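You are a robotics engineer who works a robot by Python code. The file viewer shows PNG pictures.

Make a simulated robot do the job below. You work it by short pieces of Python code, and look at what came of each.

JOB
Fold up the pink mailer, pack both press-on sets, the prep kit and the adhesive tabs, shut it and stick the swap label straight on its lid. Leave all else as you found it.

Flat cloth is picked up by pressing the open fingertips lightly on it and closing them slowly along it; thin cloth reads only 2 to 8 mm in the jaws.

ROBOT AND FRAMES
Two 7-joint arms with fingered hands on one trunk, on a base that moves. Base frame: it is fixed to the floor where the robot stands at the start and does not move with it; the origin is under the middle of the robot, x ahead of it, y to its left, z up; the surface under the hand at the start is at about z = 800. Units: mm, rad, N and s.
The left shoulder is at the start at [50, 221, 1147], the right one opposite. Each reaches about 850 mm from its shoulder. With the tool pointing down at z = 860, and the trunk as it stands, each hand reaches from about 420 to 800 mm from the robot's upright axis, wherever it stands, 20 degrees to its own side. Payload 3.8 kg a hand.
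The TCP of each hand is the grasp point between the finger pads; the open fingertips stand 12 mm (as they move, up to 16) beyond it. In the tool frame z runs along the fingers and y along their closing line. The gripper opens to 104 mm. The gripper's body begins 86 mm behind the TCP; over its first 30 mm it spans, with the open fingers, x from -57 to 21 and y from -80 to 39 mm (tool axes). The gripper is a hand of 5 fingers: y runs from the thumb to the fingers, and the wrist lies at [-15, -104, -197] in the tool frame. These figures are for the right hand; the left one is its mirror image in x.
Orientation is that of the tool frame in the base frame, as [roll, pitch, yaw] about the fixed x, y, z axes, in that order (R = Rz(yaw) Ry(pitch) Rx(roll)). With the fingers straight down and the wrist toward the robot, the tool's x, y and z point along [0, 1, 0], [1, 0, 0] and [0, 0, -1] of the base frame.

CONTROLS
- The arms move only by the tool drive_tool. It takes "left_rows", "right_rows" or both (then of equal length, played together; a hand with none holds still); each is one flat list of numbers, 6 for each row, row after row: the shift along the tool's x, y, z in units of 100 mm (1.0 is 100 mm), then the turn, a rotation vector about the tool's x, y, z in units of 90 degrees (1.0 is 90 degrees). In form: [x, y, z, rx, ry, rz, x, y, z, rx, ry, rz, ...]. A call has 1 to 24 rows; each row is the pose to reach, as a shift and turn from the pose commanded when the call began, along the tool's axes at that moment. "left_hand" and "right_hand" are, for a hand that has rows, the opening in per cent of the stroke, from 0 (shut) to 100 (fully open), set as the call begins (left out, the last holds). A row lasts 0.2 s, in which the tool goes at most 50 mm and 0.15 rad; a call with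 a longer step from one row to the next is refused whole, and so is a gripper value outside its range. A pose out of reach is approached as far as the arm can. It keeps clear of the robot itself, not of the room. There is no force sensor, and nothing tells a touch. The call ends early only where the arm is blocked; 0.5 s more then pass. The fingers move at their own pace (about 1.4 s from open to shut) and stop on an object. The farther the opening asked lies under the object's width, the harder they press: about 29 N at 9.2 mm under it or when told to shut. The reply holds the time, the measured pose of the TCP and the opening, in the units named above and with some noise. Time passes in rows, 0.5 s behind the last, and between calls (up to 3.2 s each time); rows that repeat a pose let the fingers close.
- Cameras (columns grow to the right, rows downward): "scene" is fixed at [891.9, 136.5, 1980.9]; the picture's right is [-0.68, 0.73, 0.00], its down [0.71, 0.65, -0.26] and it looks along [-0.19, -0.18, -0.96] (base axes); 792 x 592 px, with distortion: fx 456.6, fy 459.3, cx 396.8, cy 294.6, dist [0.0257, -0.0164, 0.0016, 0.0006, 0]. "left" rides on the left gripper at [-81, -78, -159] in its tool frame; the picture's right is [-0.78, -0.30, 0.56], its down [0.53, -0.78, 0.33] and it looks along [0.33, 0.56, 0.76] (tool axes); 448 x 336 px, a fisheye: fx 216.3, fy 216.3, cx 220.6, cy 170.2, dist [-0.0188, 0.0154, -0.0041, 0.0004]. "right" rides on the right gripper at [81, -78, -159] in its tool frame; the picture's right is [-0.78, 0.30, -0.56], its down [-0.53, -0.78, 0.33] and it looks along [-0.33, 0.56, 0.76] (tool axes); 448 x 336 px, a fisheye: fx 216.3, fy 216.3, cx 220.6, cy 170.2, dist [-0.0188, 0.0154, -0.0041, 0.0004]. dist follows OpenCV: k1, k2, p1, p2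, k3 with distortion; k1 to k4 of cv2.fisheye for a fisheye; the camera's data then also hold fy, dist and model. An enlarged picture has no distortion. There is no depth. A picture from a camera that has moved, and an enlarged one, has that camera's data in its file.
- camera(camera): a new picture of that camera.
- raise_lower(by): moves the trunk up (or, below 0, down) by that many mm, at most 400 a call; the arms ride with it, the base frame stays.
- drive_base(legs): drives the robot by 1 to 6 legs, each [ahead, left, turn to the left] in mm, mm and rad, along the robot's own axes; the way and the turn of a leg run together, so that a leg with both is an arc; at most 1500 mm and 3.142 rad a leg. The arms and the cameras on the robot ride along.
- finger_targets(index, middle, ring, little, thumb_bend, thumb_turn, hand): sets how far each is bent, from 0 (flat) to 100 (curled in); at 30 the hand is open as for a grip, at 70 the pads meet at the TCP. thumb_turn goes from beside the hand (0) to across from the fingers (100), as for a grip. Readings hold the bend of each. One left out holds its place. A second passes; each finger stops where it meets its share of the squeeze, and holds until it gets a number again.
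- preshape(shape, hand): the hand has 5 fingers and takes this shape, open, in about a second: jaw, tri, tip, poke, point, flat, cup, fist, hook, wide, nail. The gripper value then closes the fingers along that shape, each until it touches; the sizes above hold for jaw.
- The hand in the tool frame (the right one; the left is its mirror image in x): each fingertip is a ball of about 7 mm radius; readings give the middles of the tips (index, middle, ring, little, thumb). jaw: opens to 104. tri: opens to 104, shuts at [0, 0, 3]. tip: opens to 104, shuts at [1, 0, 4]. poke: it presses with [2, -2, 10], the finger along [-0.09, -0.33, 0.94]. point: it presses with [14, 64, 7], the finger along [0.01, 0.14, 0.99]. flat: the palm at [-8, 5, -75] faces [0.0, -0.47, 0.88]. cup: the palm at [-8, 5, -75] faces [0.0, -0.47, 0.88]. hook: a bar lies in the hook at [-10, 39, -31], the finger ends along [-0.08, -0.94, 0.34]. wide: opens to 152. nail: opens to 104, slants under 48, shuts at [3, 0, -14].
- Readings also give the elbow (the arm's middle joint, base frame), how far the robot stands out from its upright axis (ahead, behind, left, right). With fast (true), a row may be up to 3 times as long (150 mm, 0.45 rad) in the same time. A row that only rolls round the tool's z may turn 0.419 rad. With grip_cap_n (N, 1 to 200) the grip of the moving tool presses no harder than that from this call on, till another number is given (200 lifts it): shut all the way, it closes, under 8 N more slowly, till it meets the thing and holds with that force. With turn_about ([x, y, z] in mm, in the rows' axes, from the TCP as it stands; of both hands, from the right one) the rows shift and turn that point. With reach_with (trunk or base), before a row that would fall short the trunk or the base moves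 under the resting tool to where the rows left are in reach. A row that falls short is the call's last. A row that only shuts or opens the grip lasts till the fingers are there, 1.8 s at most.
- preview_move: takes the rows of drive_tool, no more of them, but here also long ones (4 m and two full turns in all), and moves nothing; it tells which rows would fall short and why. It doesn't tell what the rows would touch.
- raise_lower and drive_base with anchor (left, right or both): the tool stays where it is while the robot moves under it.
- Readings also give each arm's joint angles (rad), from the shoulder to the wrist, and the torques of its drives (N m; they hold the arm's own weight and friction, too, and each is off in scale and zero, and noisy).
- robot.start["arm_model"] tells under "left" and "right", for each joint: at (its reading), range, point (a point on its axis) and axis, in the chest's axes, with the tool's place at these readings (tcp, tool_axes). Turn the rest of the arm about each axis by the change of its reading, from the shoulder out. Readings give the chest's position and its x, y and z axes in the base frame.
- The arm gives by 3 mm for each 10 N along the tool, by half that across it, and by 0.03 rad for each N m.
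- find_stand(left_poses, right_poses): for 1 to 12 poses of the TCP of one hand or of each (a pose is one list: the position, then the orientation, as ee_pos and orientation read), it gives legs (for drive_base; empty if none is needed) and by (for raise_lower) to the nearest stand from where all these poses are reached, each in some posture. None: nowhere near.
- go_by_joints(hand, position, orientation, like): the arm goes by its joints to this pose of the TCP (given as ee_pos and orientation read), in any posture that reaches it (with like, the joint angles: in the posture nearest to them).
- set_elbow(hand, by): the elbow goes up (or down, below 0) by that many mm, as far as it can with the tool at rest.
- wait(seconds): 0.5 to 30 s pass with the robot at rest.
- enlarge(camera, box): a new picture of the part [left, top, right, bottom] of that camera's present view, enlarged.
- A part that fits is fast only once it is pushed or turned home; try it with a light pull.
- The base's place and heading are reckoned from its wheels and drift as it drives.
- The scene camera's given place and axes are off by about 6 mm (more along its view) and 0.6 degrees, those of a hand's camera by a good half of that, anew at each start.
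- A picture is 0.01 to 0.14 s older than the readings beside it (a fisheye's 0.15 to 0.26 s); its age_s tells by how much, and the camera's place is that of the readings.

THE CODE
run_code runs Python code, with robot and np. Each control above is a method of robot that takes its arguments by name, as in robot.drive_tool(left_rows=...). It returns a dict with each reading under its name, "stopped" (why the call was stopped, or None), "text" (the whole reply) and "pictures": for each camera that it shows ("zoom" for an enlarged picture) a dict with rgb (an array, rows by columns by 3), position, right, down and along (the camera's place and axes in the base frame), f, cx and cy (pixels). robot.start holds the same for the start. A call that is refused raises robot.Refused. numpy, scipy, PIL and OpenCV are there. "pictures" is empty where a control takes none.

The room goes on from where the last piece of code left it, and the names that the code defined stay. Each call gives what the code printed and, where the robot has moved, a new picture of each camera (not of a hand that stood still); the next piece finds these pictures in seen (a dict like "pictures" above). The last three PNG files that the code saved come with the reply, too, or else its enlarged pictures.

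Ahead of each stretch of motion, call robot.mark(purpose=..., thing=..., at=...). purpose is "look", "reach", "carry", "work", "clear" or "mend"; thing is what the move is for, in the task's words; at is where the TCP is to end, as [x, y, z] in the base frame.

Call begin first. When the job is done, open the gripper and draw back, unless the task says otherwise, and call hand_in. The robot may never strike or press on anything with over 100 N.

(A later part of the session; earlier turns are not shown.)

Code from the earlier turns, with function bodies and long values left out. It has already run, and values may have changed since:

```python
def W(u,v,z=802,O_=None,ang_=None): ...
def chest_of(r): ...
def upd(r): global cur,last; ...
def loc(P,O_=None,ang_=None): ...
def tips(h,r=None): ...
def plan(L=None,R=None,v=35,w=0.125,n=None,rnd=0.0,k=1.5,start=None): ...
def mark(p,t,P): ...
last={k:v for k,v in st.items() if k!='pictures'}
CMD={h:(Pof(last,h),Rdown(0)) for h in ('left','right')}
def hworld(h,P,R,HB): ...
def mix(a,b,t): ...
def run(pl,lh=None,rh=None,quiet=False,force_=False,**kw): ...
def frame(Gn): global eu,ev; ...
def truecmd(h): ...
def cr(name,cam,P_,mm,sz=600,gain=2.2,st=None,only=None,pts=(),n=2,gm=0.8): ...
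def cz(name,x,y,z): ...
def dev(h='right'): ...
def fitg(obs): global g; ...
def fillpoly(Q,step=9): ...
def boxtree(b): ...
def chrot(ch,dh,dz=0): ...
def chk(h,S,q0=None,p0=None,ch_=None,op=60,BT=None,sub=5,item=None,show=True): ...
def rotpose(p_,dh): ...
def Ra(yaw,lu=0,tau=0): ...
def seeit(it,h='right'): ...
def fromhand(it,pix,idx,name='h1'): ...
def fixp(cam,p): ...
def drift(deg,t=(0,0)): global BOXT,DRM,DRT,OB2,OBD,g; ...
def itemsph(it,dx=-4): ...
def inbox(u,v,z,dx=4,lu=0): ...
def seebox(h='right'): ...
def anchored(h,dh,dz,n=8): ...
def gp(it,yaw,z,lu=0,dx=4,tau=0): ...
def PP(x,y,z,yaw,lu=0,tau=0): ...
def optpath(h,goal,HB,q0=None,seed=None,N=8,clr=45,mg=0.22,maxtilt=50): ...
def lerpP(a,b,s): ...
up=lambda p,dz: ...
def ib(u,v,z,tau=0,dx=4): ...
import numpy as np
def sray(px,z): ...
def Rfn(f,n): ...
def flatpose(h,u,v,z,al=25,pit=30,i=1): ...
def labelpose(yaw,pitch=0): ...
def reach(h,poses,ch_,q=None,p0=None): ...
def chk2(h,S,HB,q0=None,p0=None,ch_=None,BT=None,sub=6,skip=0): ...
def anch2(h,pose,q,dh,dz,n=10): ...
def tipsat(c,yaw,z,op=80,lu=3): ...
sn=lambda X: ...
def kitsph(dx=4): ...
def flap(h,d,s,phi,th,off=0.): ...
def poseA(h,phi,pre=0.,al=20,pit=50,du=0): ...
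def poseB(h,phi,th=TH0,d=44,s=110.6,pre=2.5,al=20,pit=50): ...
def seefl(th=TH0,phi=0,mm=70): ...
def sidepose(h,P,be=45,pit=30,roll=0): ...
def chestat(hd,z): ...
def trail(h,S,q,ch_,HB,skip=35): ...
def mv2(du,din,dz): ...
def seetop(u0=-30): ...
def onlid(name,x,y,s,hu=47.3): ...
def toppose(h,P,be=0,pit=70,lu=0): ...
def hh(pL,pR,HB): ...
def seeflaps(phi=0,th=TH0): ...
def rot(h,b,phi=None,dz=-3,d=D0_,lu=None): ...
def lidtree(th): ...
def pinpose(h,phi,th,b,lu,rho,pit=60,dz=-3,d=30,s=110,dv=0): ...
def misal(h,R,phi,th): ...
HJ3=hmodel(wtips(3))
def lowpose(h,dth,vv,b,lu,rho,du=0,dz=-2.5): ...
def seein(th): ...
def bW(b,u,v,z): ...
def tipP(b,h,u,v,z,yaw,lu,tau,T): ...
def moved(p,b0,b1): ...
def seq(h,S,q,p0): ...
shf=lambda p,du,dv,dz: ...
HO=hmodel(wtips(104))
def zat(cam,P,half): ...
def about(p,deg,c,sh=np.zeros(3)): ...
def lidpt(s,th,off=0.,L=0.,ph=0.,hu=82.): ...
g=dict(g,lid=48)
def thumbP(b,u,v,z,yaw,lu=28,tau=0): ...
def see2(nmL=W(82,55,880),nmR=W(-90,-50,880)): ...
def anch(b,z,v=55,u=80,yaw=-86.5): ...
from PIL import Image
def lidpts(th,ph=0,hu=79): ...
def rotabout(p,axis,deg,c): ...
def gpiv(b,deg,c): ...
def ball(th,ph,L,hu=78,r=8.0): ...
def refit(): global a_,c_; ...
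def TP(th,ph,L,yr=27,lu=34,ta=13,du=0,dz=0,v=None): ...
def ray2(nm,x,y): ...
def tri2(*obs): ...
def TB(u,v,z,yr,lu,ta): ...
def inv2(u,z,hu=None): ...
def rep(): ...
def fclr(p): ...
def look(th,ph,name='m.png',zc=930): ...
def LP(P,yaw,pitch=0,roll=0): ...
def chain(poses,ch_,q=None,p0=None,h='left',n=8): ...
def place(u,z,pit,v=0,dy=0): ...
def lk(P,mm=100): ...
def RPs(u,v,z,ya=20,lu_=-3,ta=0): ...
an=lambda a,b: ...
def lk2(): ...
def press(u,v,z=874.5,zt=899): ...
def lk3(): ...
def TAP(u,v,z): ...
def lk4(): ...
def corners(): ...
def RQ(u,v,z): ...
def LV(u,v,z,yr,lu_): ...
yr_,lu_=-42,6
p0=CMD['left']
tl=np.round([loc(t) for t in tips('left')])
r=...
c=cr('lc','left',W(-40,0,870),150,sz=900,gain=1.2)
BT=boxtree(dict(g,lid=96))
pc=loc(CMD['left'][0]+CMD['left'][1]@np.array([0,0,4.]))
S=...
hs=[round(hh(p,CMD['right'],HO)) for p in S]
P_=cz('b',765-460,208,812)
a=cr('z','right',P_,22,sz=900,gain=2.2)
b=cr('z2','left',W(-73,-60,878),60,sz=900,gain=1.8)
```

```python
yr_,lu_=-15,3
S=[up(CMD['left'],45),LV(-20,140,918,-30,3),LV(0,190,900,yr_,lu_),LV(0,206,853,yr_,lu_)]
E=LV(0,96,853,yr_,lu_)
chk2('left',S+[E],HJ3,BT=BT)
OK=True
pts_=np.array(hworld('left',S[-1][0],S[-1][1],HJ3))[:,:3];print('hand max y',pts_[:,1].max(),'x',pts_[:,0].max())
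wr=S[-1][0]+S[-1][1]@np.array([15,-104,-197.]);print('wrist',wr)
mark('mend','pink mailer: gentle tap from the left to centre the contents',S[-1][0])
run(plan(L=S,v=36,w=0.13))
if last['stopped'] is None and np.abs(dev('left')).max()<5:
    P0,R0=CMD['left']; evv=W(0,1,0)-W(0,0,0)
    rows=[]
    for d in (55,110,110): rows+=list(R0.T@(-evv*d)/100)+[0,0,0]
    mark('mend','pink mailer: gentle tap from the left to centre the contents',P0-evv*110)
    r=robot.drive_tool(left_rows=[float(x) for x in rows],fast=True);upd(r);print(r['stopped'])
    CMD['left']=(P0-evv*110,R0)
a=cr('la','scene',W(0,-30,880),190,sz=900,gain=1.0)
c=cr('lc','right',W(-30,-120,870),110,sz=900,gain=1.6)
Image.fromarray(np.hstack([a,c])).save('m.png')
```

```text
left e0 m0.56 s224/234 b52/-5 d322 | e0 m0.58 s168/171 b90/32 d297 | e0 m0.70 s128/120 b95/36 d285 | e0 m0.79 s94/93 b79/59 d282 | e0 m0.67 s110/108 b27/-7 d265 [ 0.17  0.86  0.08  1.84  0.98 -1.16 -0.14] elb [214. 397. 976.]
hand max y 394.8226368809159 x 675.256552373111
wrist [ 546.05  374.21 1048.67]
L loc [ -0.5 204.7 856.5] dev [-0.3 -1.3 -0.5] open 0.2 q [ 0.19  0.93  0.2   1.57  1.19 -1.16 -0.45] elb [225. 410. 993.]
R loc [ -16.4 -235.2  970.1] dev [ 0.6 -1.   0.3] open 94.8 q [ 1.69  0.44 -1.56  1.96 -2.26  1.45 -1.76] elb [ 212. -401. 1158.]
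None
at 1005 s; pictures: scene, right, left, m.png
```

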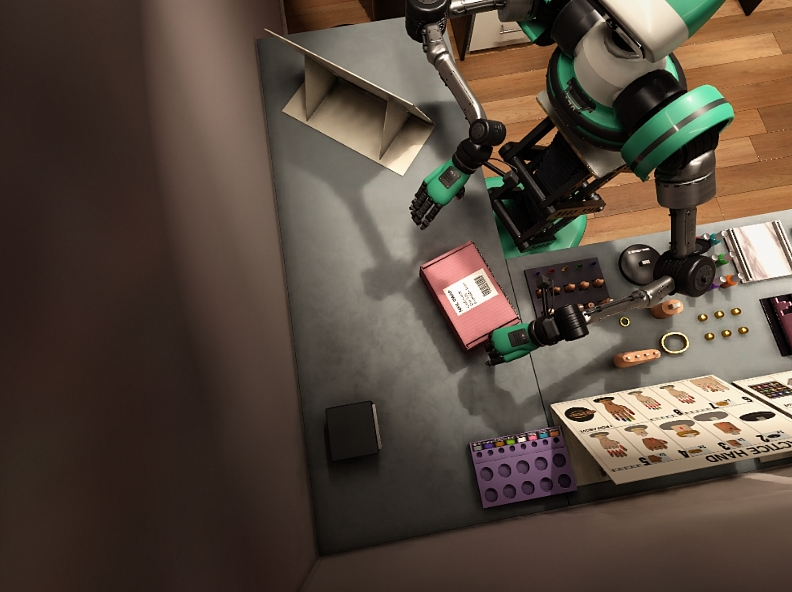

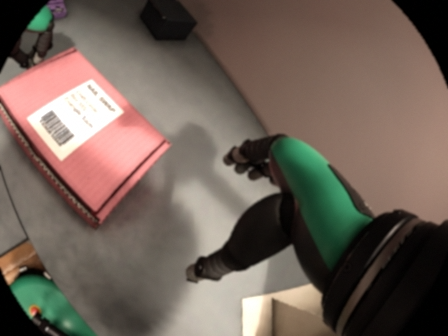

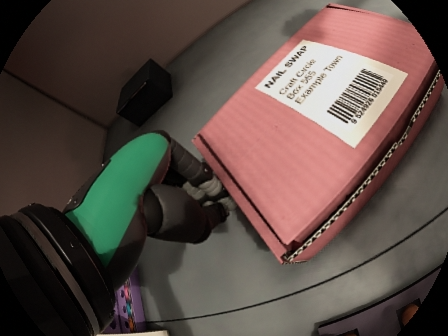

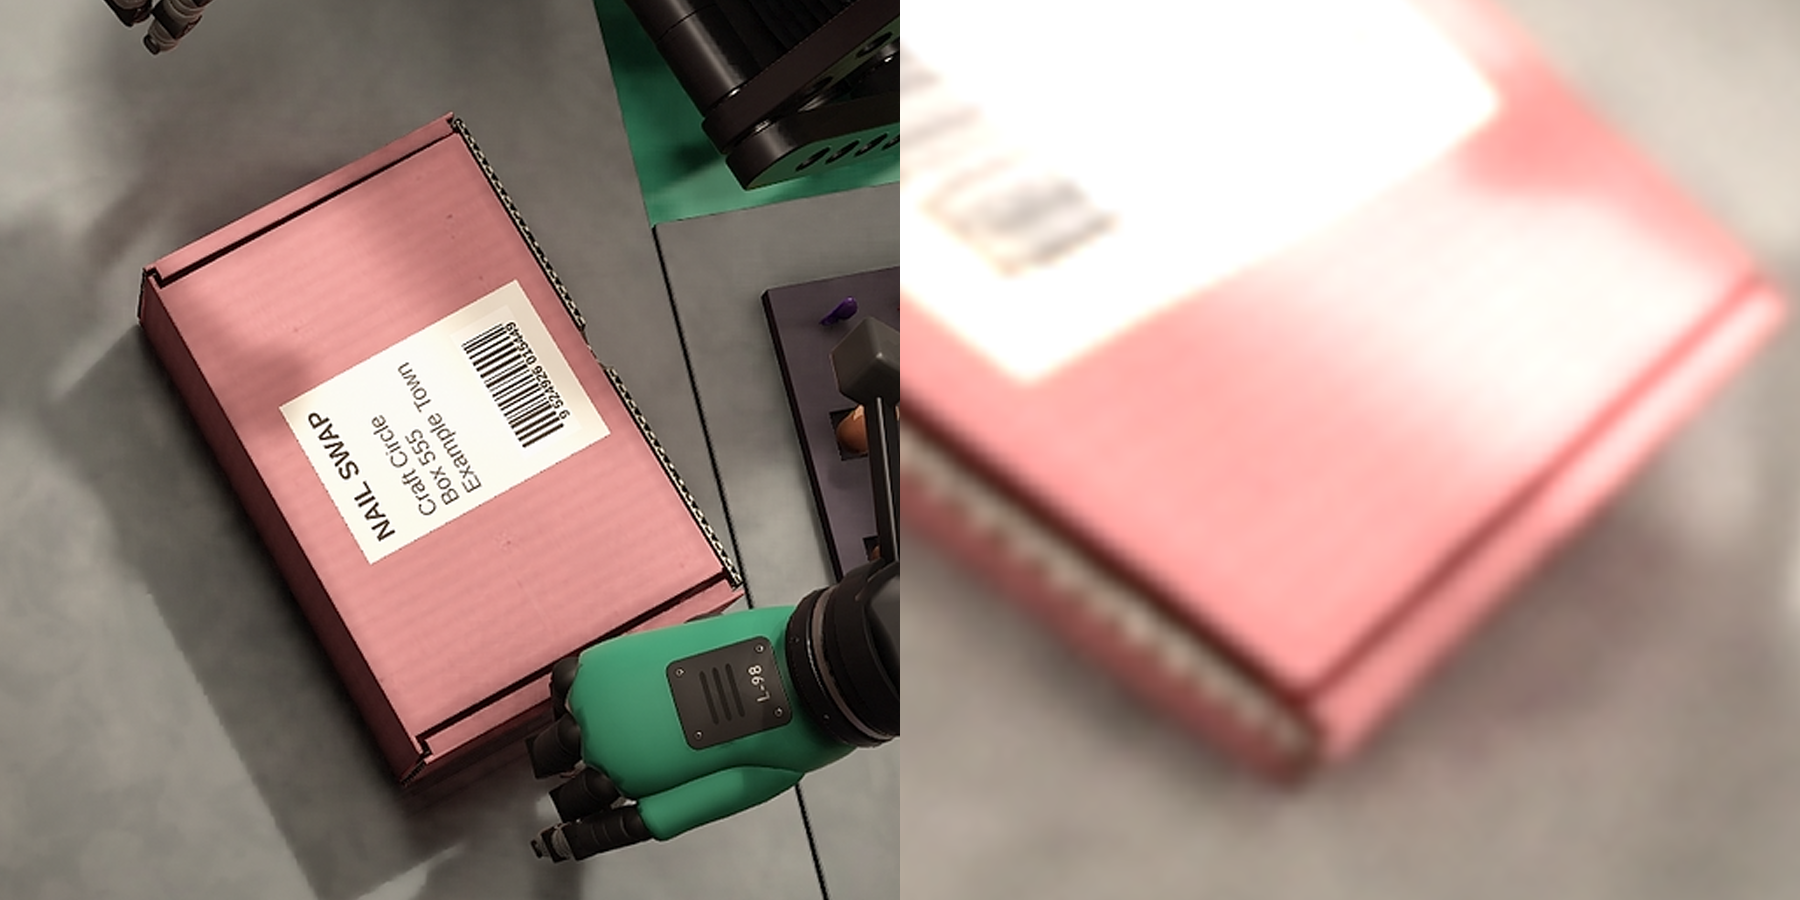

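```python
fitg([((74.5,-121),cz('la',145,268,877)),((-77.3,-121.5),cz('la',452,112,877)),((-77.3,116.5),cz('la',743,592,877))]);frame(g);print(g['x'],g['y'],g['th'])
BT=boxtree(dict(g,lid=96))
pc=loc(CMD['left'][0]+CMD['left'][1]@np.array([0,0,4.]));print(pc)
S=[LV(pc[0],pc[1]+9,885,yr_,lu_),LV(pc[0]-12,pc[1]-3,915,-22,lu_),LV(-48,75,911,-38,2),LV(-56,62,897,-40,2),LV(-56,62,870,-40,2)]
chk2('left',S,HJ3,BT=BT)
mark('work','pink mailer: press the lid home',S[-1][0])
run(plan(L=S[:-1],v=30,w=0.12),quiet=True);run(plan(L=S[-1:],v=7))
print(np.round([loc(t) for t in tips('left')],1))
corners()
```

```text
dth -0.37 moved [ -0.2 -39.1] res [0.2 0.6 0.5]
551.2000382458529 68.51177948263265 -19.833020837204025
[ -0.63 135.1  853.  ]
left e0 m0.64 s193/183 b38/-1 d266 | e0 m0.60 s201/190 b70/12 d273 | e0 m0.48 s221/216 b85/28 d292 | e0 m0.45 s223/251 b71/14 d326 | e0 m0.45 s225/242 b44/-5 d327 [ 0.08  0.9   0.12  2.04  1.23 -1.27 -0.43] elb [202. 411. 980.]
L loc [-54.   60.7 892.8] dev [ 2.2 -1.3 18.8] open 0.2 q [ 0.1   0.92  0.13  2.04  1.26 -1.28 -0.42] elb [207. 414. 985.]
R loc [ -17.7 -198.4  970.2] dev [-2.3 -3.2  0.4] open 94.8 q [ 1.69  0.44 -1.56  1.96 -2.26  1.44 -1.76] elb [ 212. -401. 1158.]
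[[-57.5  56.5 888.9]
 [-45.6  66.8 890.4]
 [-32.9  79.  893.8]
 [  1.   68.8 907.5]
 [-52.1  61.3 892.4]]
at 1011 s; pictures: scene, left, m.png
```

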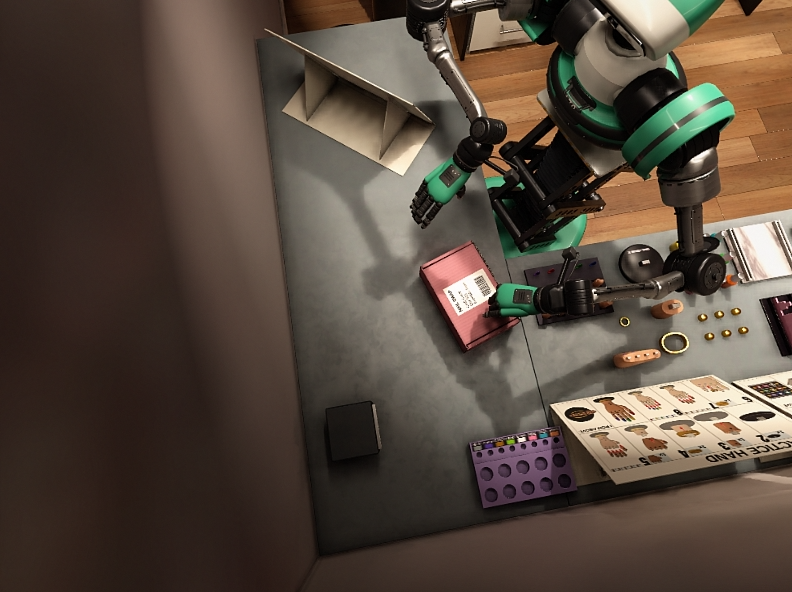

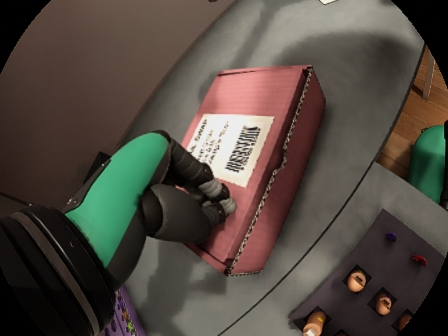

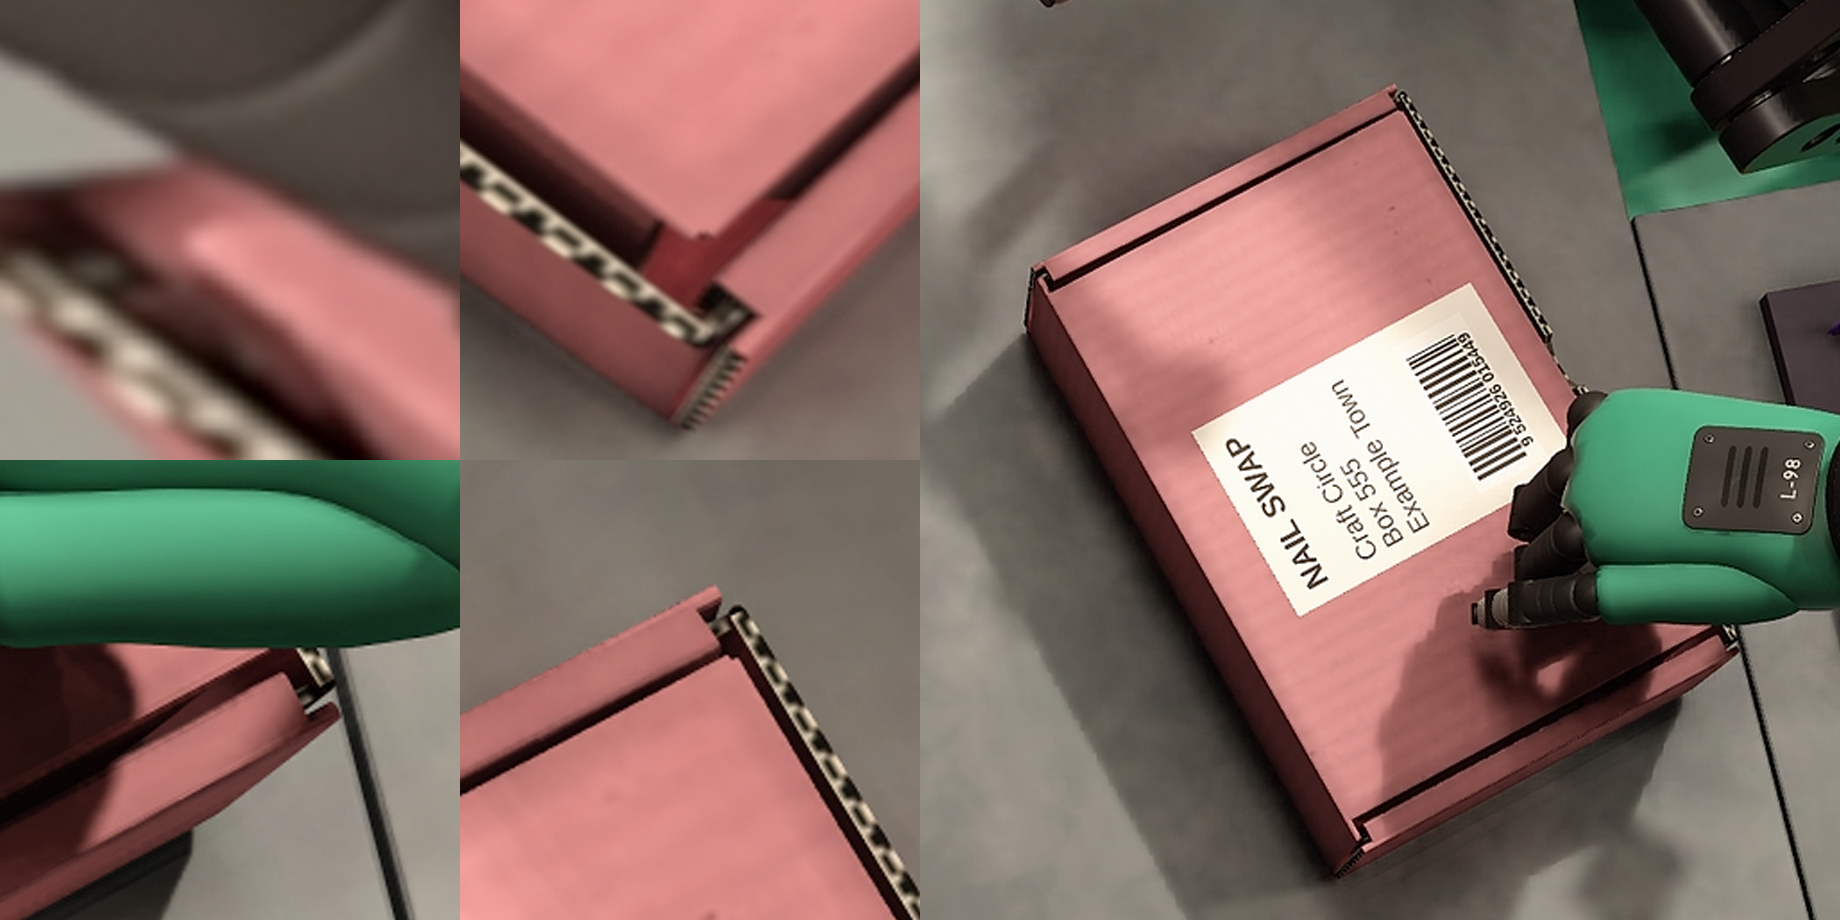

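```python
p0=CMD['left']
fL=(np.array([535,225,1010.]),p0[1])
mark('clear','pink mailer (shut, labelled)',fL[0])
chk2('left',[up(p0,55),fL],HO,BT=BT)
run(plan(L=[up(p0,55)],v=28),quiet=True)
run(plan(L=[fL],v=30),lh=100)
robot.wait(seconds=2.0)
a=cr('la','scene',W(0,0,880),170,sz=700,gain=1.0)
b=cr('b','right',W(-70,-110,878),32,sz=700,gain=1.1)
d=cr('d','scene',W(-66,-110,878),32,sz=460,gain=1.2)
Image.fromarray(np.hstack([a,b])).save('m.png'); print(last['left_opening'], last['right_opening'])
```

```text
left e0 m0.45 s228/240 b54/-2 d304 | e0 m0.46 s225/231 b113/56 d313 [ 0.22  1.08  0.37  1.92  1.53 -1.54 -0.48] elb [ 227.  431. 1036.]
L loc [ -69.2  141.4 1009.7] dev [-0.8 -0.3 -0.3] open 96.7 q [ 0.22  1.08  0.37  1.94  1.53 -1.55 -0.47] elb [ 229.  432. 1035.]
R loc [ -14.9 -195.8  969.8] dev [ 0.6 -0.5  0. ] open 94.8 q [ 1.69  0.44 -1.56  1.96 -2.26  1.44 -1.76] elb [ 212. -401. 1158.]
96.7 94.8
at 1018 s; pictures: scene, left, m.png
```

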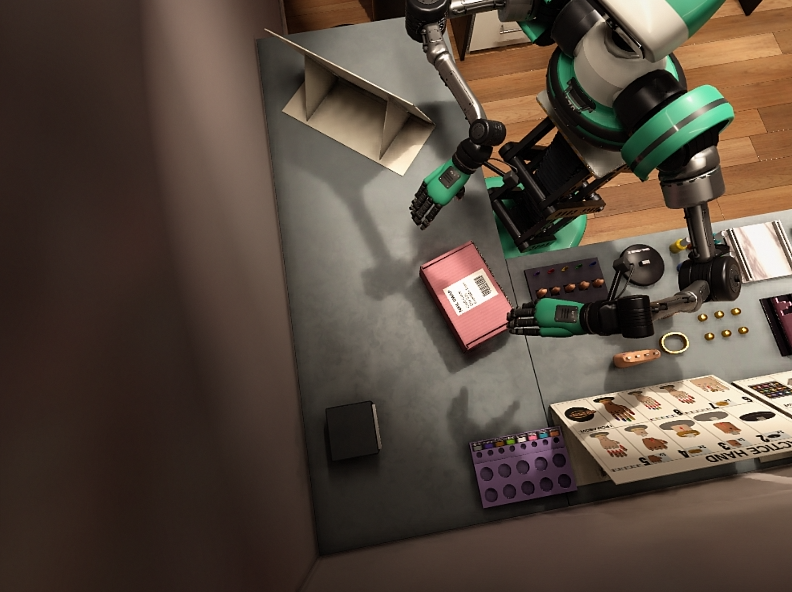

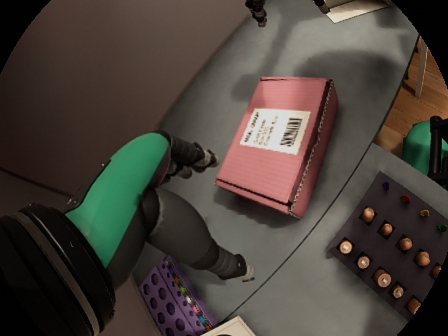

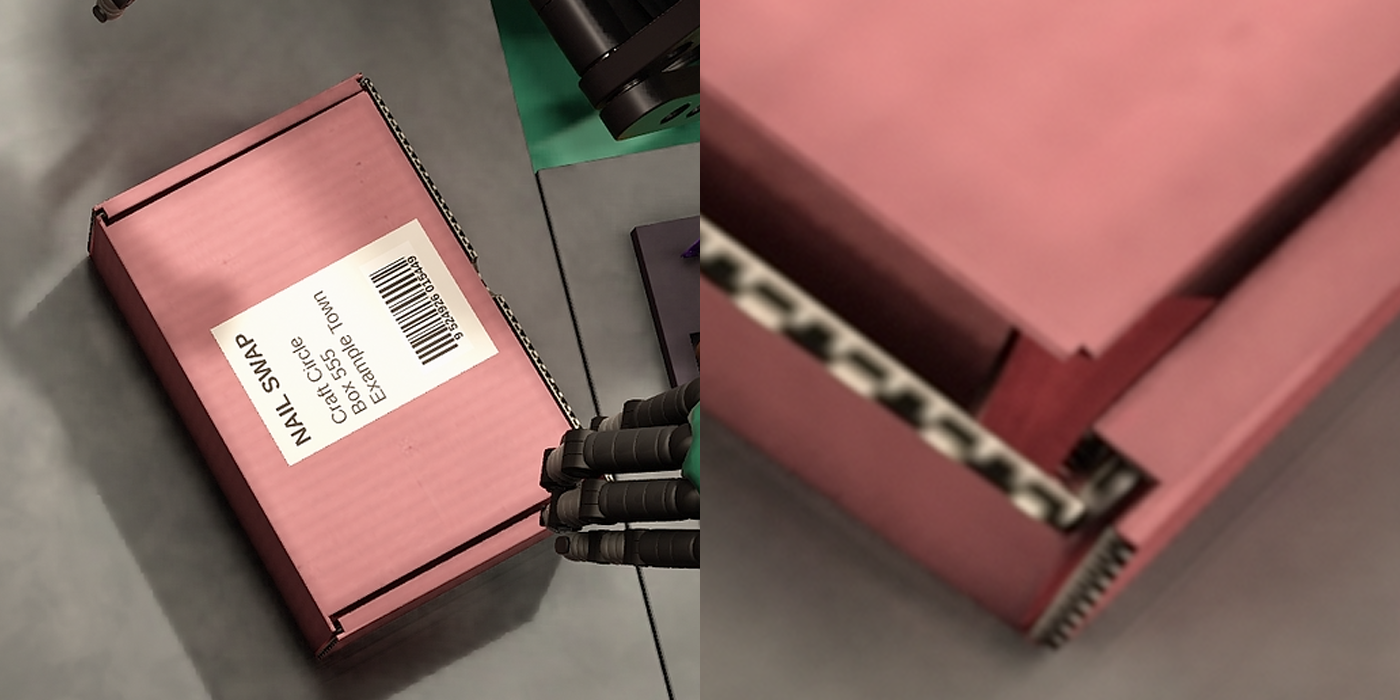

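Request:
hand_in()

```text
Handed in.
```

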